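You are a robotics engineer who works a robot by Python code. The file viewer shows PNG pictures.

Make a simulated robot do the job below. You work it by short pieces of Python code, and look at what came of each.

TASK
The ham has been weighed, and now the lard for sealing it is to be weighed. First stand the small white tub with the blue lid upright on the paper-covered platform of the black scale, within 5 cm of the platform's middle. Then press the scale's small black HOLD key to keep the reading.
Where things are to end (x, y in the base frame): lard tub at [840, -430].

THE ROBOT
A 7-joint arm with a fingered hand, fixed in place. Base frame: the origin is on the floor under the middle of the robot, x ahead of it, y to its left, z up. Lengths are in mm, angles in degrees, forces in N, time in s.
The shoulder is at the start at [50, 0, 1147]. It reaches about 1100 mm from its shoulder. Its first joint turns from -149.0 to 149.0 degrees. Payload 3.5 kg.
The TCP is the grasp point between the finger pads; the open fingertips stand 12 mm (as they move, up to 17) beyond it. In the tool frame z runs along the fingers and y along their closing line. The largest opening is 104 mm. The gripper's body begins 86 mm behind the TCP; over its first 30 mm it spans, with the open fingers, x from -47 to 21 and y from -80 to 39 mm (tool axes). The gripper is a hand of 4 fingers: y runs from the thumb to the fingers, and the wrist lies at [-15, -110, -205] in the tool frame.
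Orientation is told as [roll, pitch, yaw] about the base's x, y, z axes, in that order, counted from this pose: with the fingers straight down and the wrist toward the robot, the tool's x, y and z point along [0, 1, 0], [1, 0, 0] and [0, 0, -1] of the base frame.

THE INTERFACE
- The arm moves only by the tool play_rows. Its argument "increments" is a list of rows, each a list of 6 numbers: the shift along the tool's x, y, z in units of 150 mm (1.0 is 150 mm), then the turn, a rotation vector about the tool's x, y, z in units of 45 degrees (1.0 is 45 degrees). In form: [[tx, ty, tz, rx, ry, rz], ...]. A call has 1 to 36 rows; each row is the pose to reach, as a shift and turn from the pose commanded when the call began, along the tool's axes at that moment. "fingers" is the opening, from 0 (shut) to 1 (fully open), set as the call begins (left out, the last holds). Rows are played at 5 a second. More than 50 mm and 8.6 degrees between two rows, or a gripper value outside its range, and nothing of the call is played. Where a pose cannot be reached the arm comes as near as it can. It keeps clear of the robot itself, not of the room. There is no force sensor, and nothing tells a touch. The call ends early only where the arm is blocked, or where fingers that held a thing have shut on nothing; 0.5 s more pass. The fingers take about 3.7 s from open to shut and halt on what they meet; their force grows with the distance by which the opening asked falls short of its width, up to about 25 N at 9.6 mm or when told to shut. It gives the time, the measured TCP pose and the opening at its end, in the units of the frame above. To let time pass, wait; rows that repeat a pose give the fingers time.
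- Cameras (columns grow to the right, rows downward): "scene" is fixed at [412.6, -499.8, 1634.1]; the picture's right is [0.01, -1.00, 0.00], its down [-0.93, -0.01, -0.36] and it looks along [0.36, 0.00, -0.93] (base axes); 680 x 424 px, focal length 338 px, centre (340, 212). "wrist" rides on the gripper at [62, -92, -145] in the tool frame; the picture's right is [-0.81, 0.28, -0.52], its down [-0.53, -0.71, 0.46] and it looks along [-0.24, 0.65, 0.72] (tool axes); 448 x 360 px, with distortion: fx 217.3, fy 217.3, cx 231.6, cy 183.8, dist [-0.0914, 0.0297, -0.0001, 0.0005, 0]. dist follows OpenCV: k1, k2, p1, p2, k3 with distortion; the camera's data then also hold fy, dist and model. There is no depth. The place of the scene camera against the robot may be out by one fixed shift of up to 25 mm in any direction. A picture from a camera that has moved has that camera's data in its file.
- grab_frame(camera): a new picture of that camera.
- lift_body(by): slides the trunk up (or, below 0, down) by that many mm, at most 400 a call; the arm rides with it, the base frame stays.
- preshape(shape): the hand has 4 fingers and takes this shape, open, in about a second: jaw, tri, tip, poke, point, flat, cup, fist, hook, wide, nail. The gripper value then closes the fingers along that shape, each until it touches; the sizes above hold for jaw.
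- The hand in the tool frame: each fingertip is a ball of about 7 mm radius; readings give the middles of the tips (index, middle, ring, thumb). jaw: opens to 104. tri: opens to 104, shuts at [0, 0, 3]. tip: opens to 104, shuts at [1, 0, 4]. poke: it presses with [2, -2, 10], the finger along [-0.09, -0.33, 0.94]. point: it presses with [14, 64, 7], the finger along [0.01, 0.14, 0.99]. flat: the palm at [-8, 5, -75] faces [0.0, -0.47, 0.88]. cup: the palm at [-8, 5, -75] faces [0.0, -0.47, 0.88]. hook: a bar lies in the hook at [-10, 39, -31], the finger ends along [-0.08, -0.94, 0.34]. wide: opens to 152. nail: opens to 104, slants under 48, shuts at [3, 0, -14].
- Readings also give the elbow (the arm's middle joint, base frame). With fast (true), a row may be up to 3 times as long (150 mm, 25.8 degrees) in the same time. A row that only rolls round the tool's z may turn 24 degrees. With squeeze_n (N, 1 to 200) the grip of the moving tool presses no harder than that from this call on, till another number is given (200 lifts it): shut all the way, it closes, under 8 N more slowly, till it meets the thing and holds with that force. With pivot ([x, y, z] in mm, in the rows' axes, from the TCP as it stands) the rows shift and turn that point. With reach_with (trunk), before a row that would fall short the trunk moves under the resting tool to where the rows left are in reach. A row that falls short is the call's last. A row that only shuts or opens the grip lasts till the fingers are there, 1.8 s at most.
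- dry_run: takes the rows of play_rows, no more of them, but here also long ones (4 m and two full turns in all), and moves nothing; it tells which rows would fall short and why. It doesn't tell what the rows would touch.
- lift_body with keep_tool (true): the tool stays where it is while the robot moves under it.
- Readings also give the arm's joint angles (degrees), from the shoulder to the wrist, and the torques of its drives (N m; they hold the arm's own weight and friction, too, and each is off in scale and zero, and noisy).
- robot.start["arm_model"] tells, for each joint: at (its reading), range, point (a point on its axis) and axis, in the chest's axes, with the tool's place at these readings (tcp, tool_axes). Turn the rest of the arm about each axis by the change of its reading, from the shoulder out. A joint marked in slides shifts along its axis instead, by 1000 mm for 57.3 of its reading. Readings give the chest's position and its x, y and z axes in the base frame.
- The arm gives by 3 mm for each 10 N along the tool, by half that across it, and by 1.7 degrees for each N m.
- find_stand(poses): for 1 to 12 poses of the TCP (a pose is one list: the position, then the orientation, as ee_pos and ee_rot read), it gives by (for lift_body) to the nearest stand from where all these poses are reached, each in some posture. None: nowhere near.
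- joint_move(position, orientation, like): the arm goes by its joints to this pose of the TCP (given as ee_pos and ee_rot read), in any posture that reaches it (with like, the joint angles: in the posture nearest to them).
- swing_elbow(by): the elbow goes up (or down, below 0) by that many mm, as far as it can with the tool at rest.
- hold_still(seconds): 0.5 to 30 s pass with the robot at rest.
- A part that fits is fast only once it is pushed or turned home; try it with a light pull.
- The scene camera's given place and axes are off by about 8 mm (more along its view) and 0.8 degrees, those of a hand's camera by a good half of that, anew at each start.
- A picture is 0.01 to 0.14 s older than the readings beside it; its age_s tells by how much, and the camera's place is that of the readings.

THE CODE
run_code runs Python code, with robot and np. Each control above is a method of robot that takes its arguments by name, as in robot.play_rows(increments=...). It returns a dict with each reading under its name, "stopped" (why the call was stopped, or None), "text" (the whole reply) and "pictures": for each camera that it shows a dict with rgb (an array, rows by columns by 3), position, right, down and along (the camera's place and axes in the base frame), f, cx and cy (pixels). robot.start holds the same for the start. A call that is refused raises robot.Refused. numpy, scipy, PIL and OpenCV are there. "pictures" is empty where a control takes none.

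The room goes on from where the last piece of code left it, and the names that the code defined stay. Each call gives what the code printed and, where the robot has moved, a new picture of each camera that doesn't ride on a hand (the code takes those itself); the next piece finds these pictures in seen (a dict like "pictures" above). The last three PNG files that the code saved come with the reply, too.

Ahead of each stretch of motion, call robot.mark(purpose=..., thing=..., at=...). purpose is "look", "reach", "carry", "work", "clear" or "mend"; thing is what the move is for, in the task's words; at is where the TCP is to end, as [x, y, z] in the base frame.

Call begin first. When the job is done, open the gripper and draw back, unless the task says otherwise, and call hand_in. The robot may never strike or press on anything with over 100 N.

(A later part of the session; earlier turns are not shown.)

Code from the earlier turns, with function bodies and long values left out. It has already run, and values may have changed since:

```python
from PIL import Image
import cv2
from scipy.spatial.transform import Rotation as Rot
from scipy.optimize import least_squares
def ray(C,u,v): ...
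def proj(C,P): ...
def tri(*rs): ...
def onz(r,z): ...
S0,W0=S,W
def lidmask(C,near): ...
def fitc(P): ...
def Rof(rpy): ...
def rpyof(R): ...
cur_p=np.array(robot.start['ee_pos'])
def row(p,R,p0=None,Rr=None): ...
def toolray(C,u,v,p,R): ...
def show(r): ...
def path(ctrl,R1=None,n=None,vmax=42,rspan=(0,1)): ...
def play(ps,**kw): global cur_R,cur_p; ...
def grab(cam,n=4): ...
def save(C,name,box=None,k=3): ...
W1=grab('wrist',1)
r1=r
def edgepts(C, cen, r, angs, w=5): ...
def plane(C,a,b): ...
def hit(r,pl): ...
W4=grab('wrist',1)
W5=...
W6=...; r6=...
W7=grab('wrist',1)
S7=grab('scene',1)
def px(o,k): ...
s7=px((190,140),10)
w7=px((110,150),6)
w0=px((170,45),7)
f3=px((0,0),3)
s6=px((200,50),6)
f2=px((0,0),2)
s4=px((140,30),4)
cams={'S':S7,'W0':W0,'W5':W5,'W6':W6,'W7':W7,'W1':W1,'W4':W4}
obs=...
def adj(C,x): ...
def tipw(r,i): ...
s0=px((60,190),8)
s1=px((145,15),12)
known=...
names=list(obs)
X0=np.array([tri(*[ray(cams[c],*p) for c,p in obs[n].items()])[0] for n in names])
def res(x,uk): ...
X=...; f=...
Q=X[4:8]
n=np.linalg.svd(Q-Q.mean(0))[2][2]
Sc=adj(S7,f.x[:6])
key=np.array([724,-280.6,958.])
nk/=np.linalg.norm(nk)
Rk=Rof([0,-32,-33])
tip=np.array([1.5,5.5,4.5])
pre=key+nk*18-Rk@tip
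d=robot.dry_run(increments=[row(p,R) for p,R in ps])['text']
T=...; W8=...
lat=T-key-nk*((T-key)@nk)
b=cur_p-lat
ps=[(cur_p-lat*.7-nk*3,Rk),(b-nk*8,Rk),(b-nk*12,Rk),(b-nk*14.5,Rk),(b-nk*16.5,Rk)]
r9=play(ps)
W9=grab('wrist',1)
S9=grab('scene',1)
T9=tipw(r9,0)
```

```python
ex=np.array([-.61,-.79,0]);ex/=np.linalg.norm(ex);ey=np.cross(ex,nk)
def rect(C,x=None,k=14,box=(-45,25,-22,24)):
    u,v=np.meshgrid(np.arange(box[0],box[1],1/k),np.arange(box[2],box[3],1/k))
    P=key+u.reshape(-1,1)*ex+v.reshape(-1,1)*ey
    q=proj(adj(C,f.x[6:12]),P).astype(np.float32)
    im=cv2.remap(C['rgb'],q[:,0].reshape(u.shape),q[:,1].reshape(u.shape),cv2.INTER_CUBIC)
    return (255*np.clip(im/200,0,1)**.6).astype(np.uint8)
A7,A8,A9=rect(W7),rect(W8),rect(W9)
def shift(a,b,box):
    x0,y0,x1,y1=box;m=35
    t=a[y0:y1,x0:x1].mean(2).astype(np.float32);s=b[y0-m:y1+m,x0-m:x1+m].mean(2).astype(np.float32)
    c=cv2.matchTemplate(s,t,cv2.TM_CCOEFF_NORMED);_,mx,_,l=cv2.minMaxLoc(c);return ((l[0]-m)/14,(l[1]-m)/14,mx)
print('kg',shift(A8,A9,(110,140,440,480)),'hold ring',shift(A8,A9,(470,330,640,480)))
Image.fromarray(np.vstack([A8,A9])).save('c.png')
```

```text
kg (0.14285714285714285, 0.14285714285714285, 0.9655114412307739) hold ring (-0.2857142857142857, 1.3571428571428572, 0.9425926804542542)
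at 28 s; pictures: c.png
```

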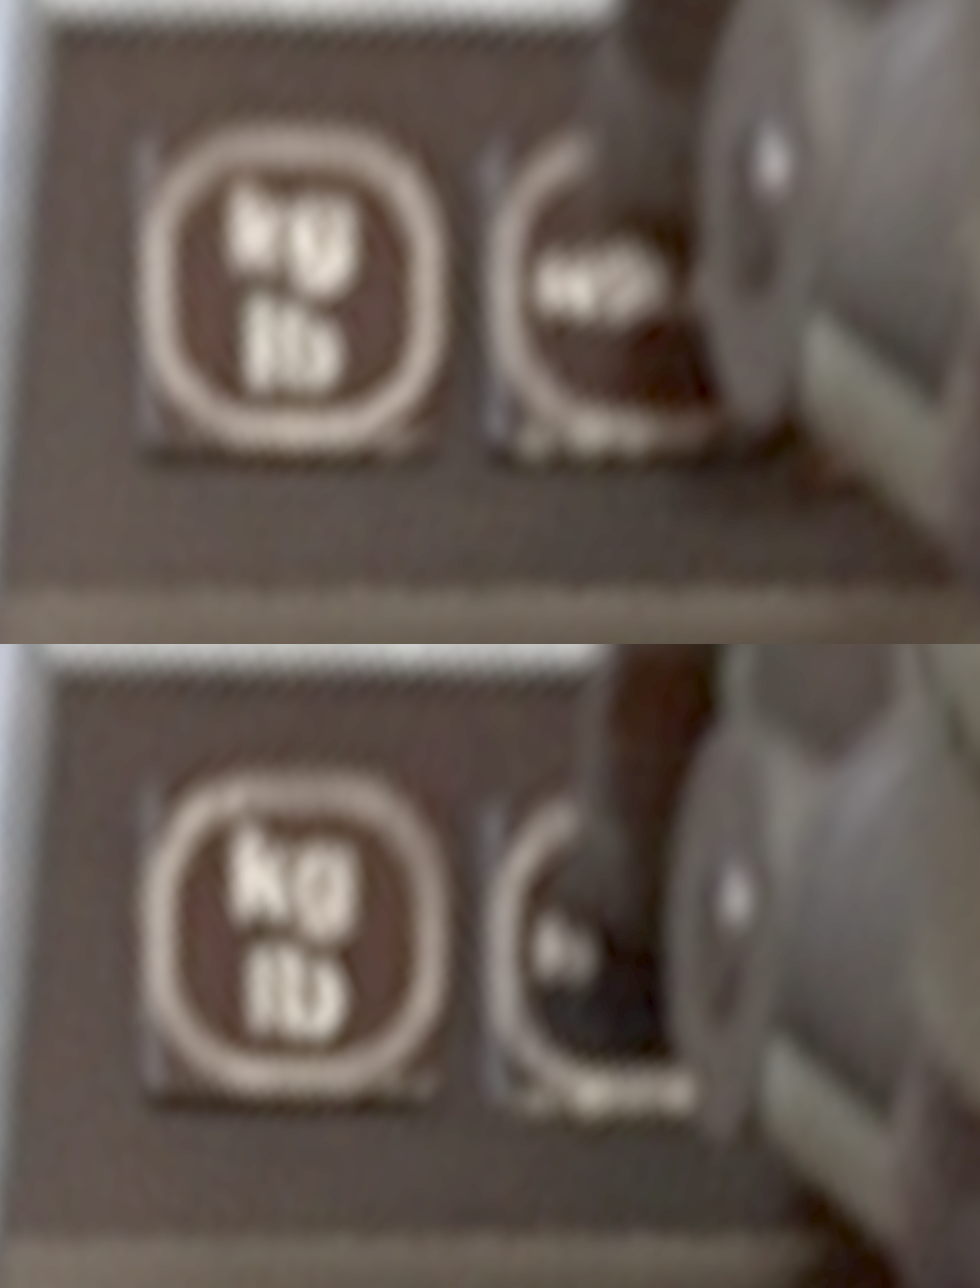

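```python
robot.mark(purpose='work',thing='HOLD key',at=[float(v) for v in cur_p-nk*3.5])
r10=play([(cur_p-nk*2,Rk),(cur_p-nk*3.5,Rk)])
W10=grab('wrist',1);S10=grab('scene',1)
T10=tipw(r10,0);print('cmd',cur_p,'tip',T10,'height',(T10-key)@nk,'lateral',T10-key-nk*((T10-key)@nk))
A10=rect(W10)
print('kg',shift(A9,A10,(110,140,440,480)),'hold ring',shift(A9,A10,(470,330,640,480)))
Image.fromarray(np.vstack([A9,A10])).save('c.png');save(S10,'a.png',(190,140,320,250),10)
```

```text
{'stopped': None, 'time_s': 29.1, 'ee_pos': [718.6, -281.2, 969.0], 'ee_rot': [0.6, -32.4, -32.8], 'grip_width': 0.0, 'fingertips': [[2.6, 0.5, 3.2], [-8.6, -4.1, -46.4], [-24.7, -6.0, -55.4], [5.7, -4.1, -41.1]], 'joint angles': [20.6, 82.9, 3.7, 3.7, -38.8, -17.8, 42.2], 'joint torques': [0.12, 4.24, 2.3, 1.5, 0.43, -1.41, -0.22]}
cmd [ 721.  -282.9  958.9] tip [ 721.8 -280.1  966.6] height 8.76172493627189 lateral [ 0.2 -1.4  0.4]
kg (-1.5, 0.35714285714285715, 0.9881467223167419) hold ring (-1.3571428571428572, 0.42857142857142855, 0.9657819271087646)
at 29 s; pictures: scene, c.png, a.png
```

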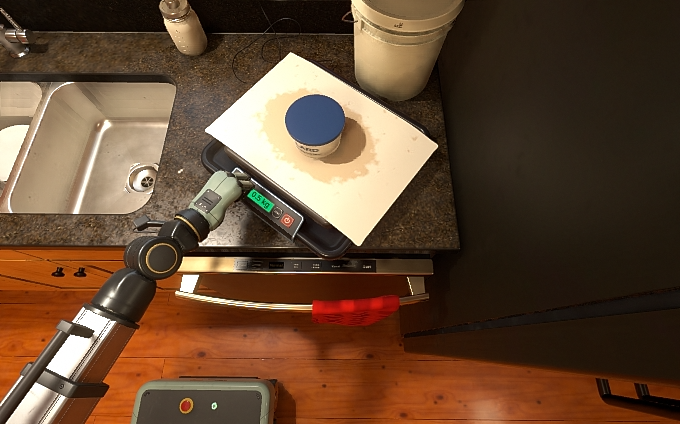

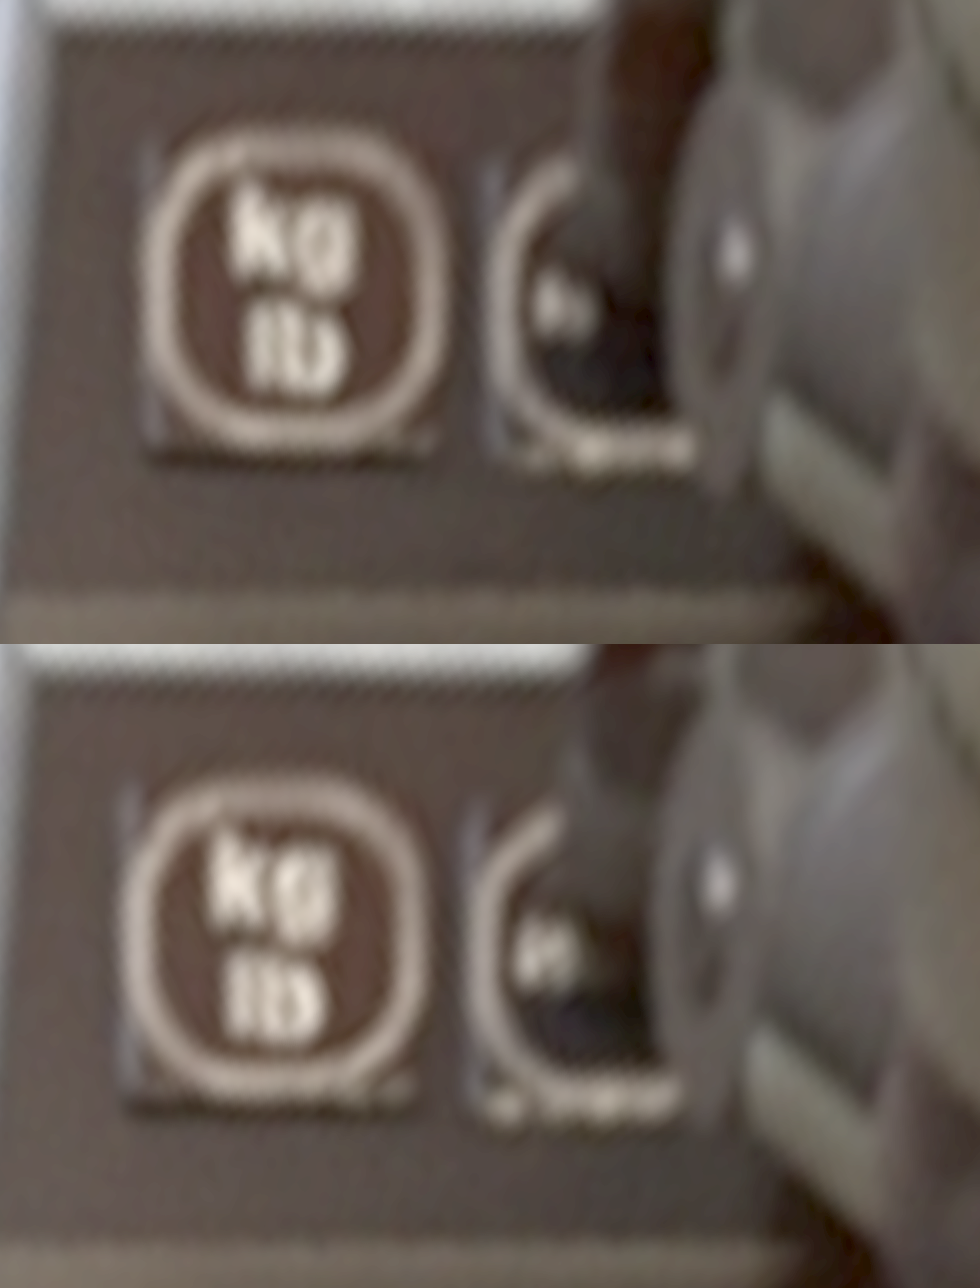

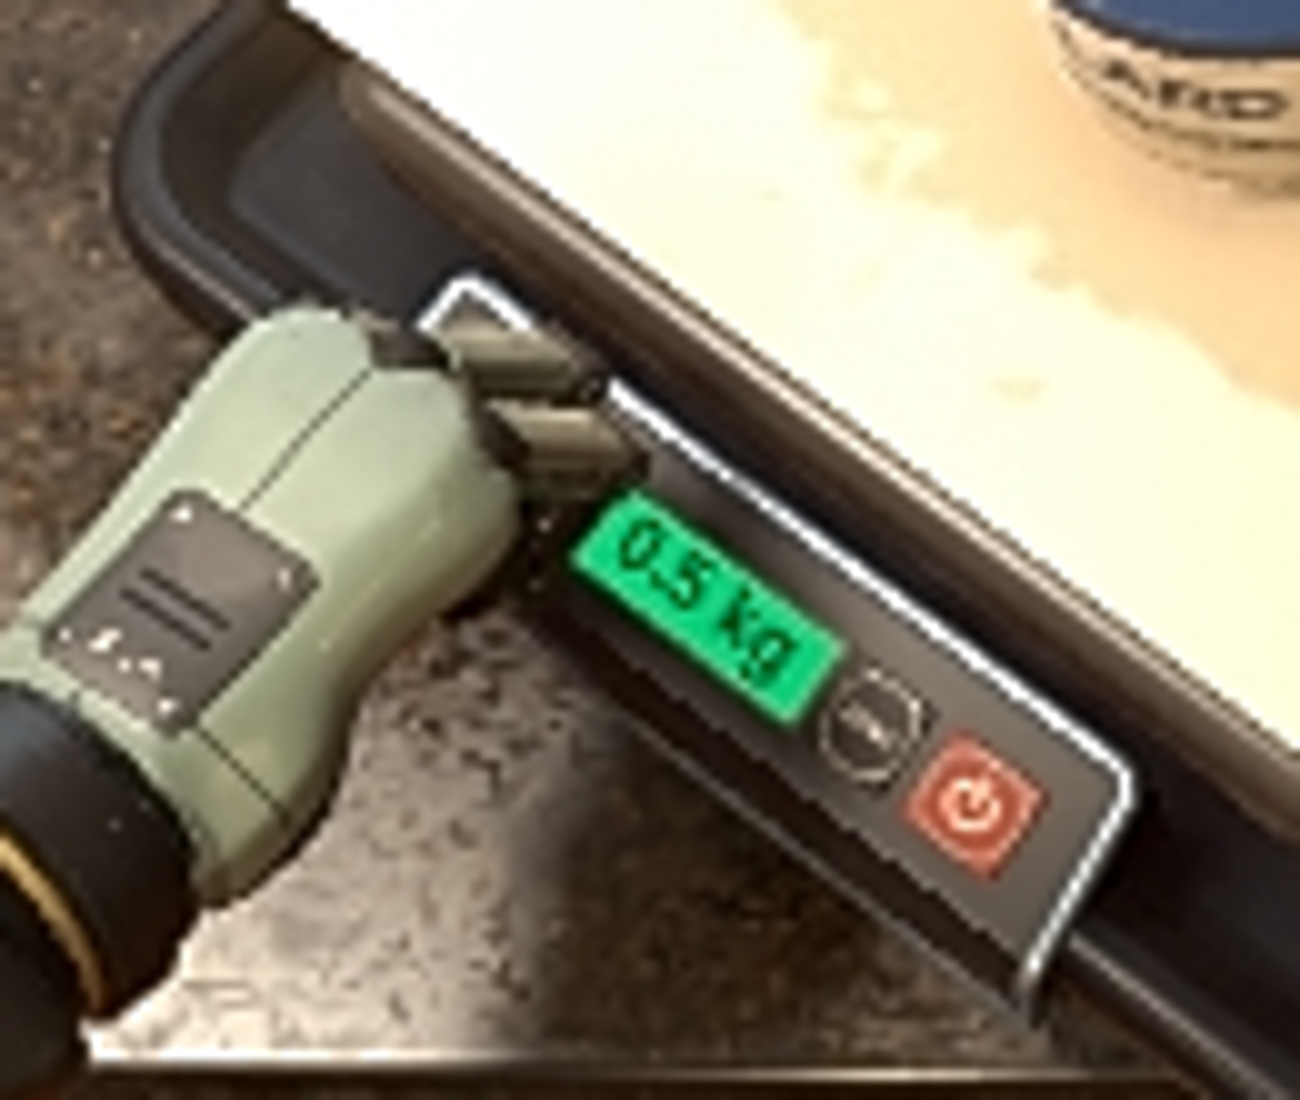

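```python
end=np.array([640,-225,1100.])
ps=path([cur_p+nk*50,end],Rof([0,-20,-25]),n=8,rspan=(.2,1))
robot.mark(purpose='clear',thing='HOLD key',at=[float(v) for v in end])
r11=play(ps)
W11=grab('wrist',1);S11=grab('scene',1)
save(W11,'c.png');save(S11,'a.png',(200,50,400,260),6)
print(fitc(np.array([onz(ray(Sc,*p),1052) for p in lidmask(S11,None)])))
```

```text
{'stopped': None, 'time_s': 31.2, 'ee_pos': [641.4, -225.4, 1100.9], 'ee_rot': [0.0, -20.1, -25.3], 'grip_width': 0.0, 'fingertips': [[3.1, -1.6, 1.8], [-8.6, -4.1, -46.4], [-24.7, -6.0, -55.4], [5.9, -3.3, -41.7]], 'joint angles': [21.0, 103.3, 2.0, 2.0, -4.8, -46.4, 5.6], 'joint torques': [0.25, 14.03, 8.46, 3.64, 0.27, 0.9, -0.02]}
(array([ 835.9, -437.1]), np.float64(58.4), np.float64(0.61))
at 31 s; pictures: scene, c.png, a.png
```

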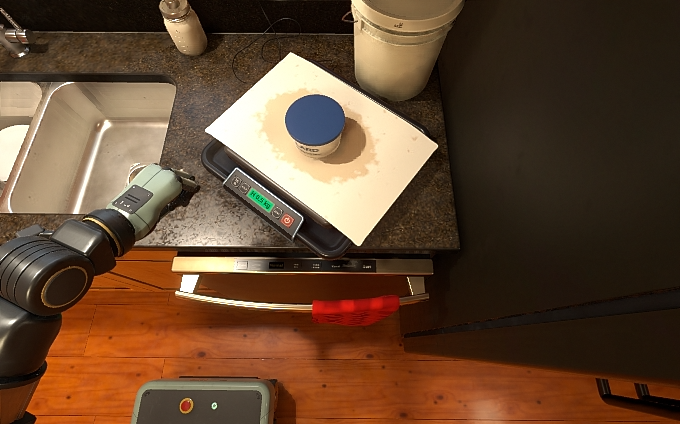

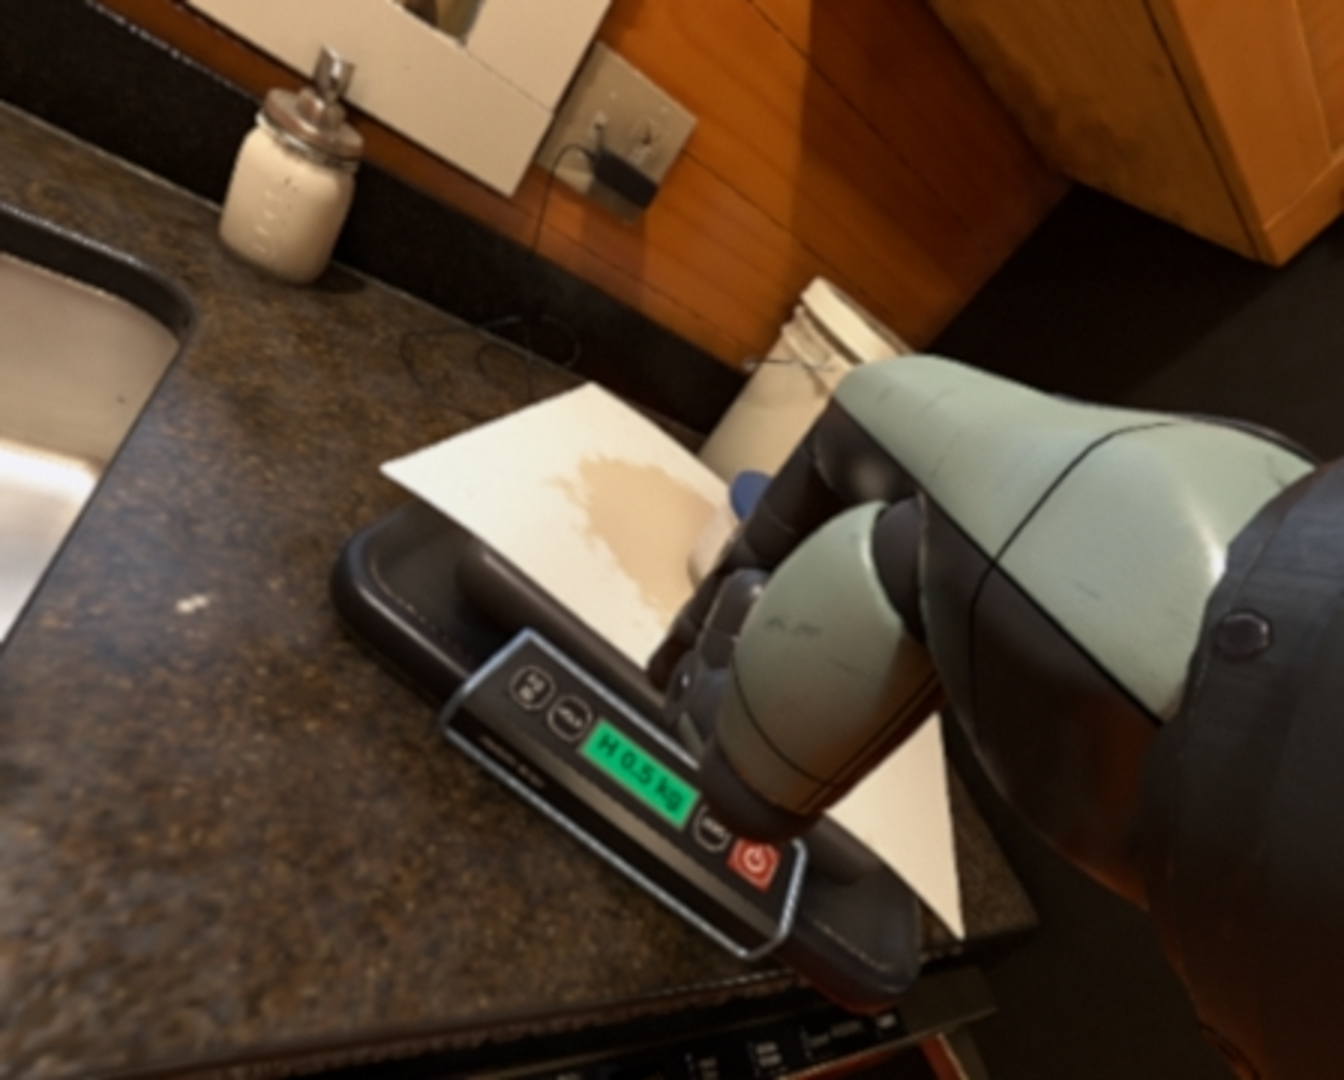

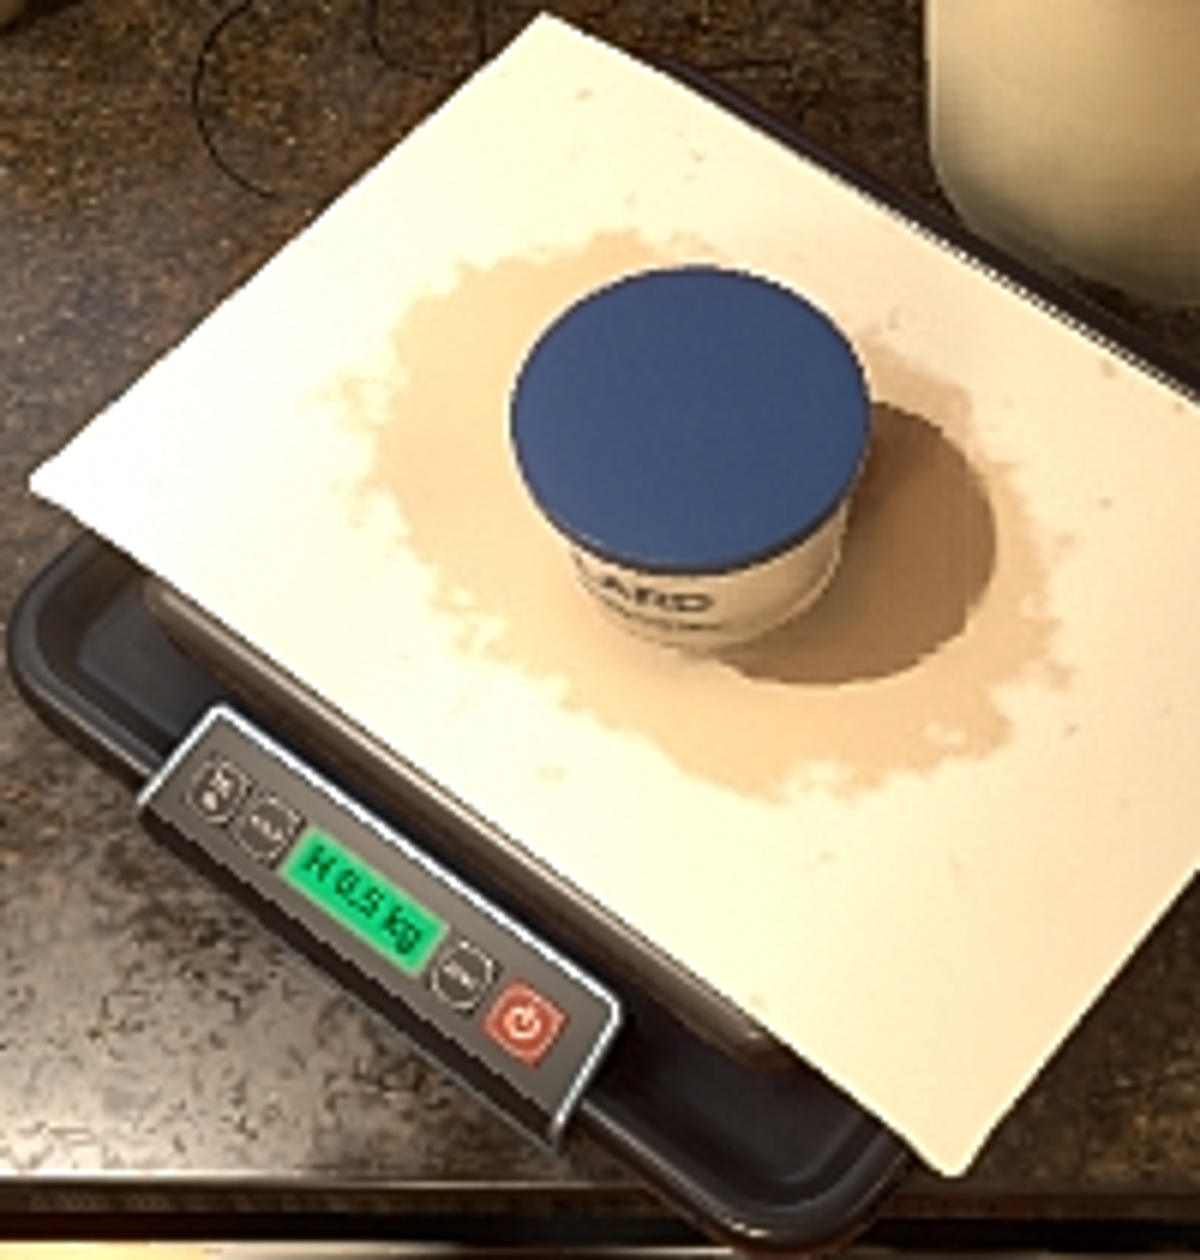

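```python
robot.mark(purpose='clear',thing='HOLD key',at=[float(v) for v in end])
show(robot.preshape(shape='jaw'))
save(grab('scene',1),'a.png',(200,50,400,260),5)
```

```text
{'stopped': None, 'time_s': 32.1, 'ee_pos': [641.3, -225.5, 1101.0], 'ee_rot': [0.0, -20.1, -25.3], 'grip_width': 94.2, 'fingertips': [[3.6, 50.0, 5.4], [-11.1, 51.3, 4.0], [-28.3, 50.1, 2.0], [0.5, -55.8, 2.7]], 'joint angles': [21.0, 103.3, 2.0, 2.0, -4.8, -46.4, 5.6], 'joint torques': [-0.08, 14.0, 8.34, 3.58, 0.17, 1.04, 0.05]}
at 32 s; pictures: scene, a.png
```

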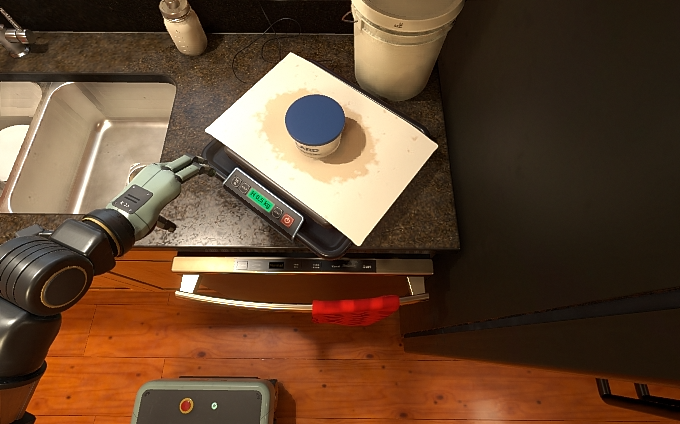

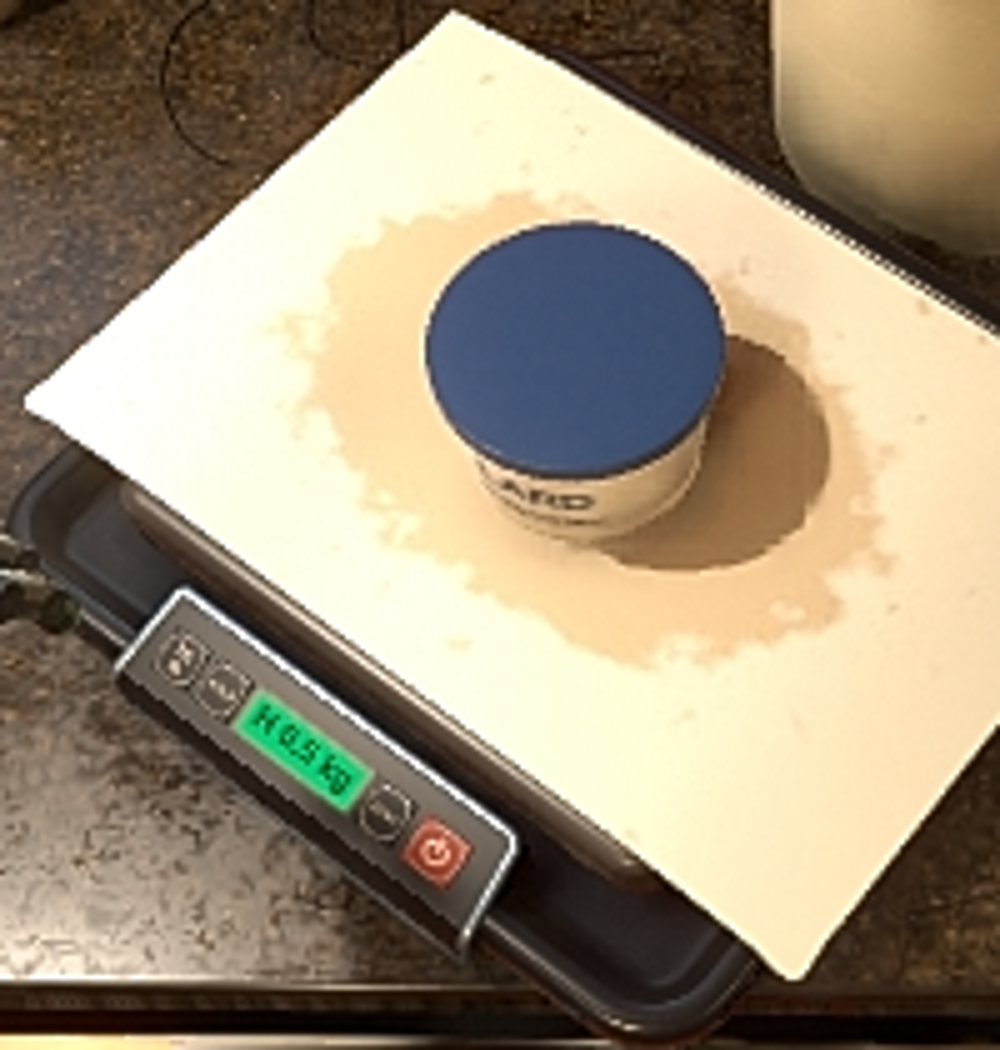

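Request:
hand_in()

```text
Handed in.
```

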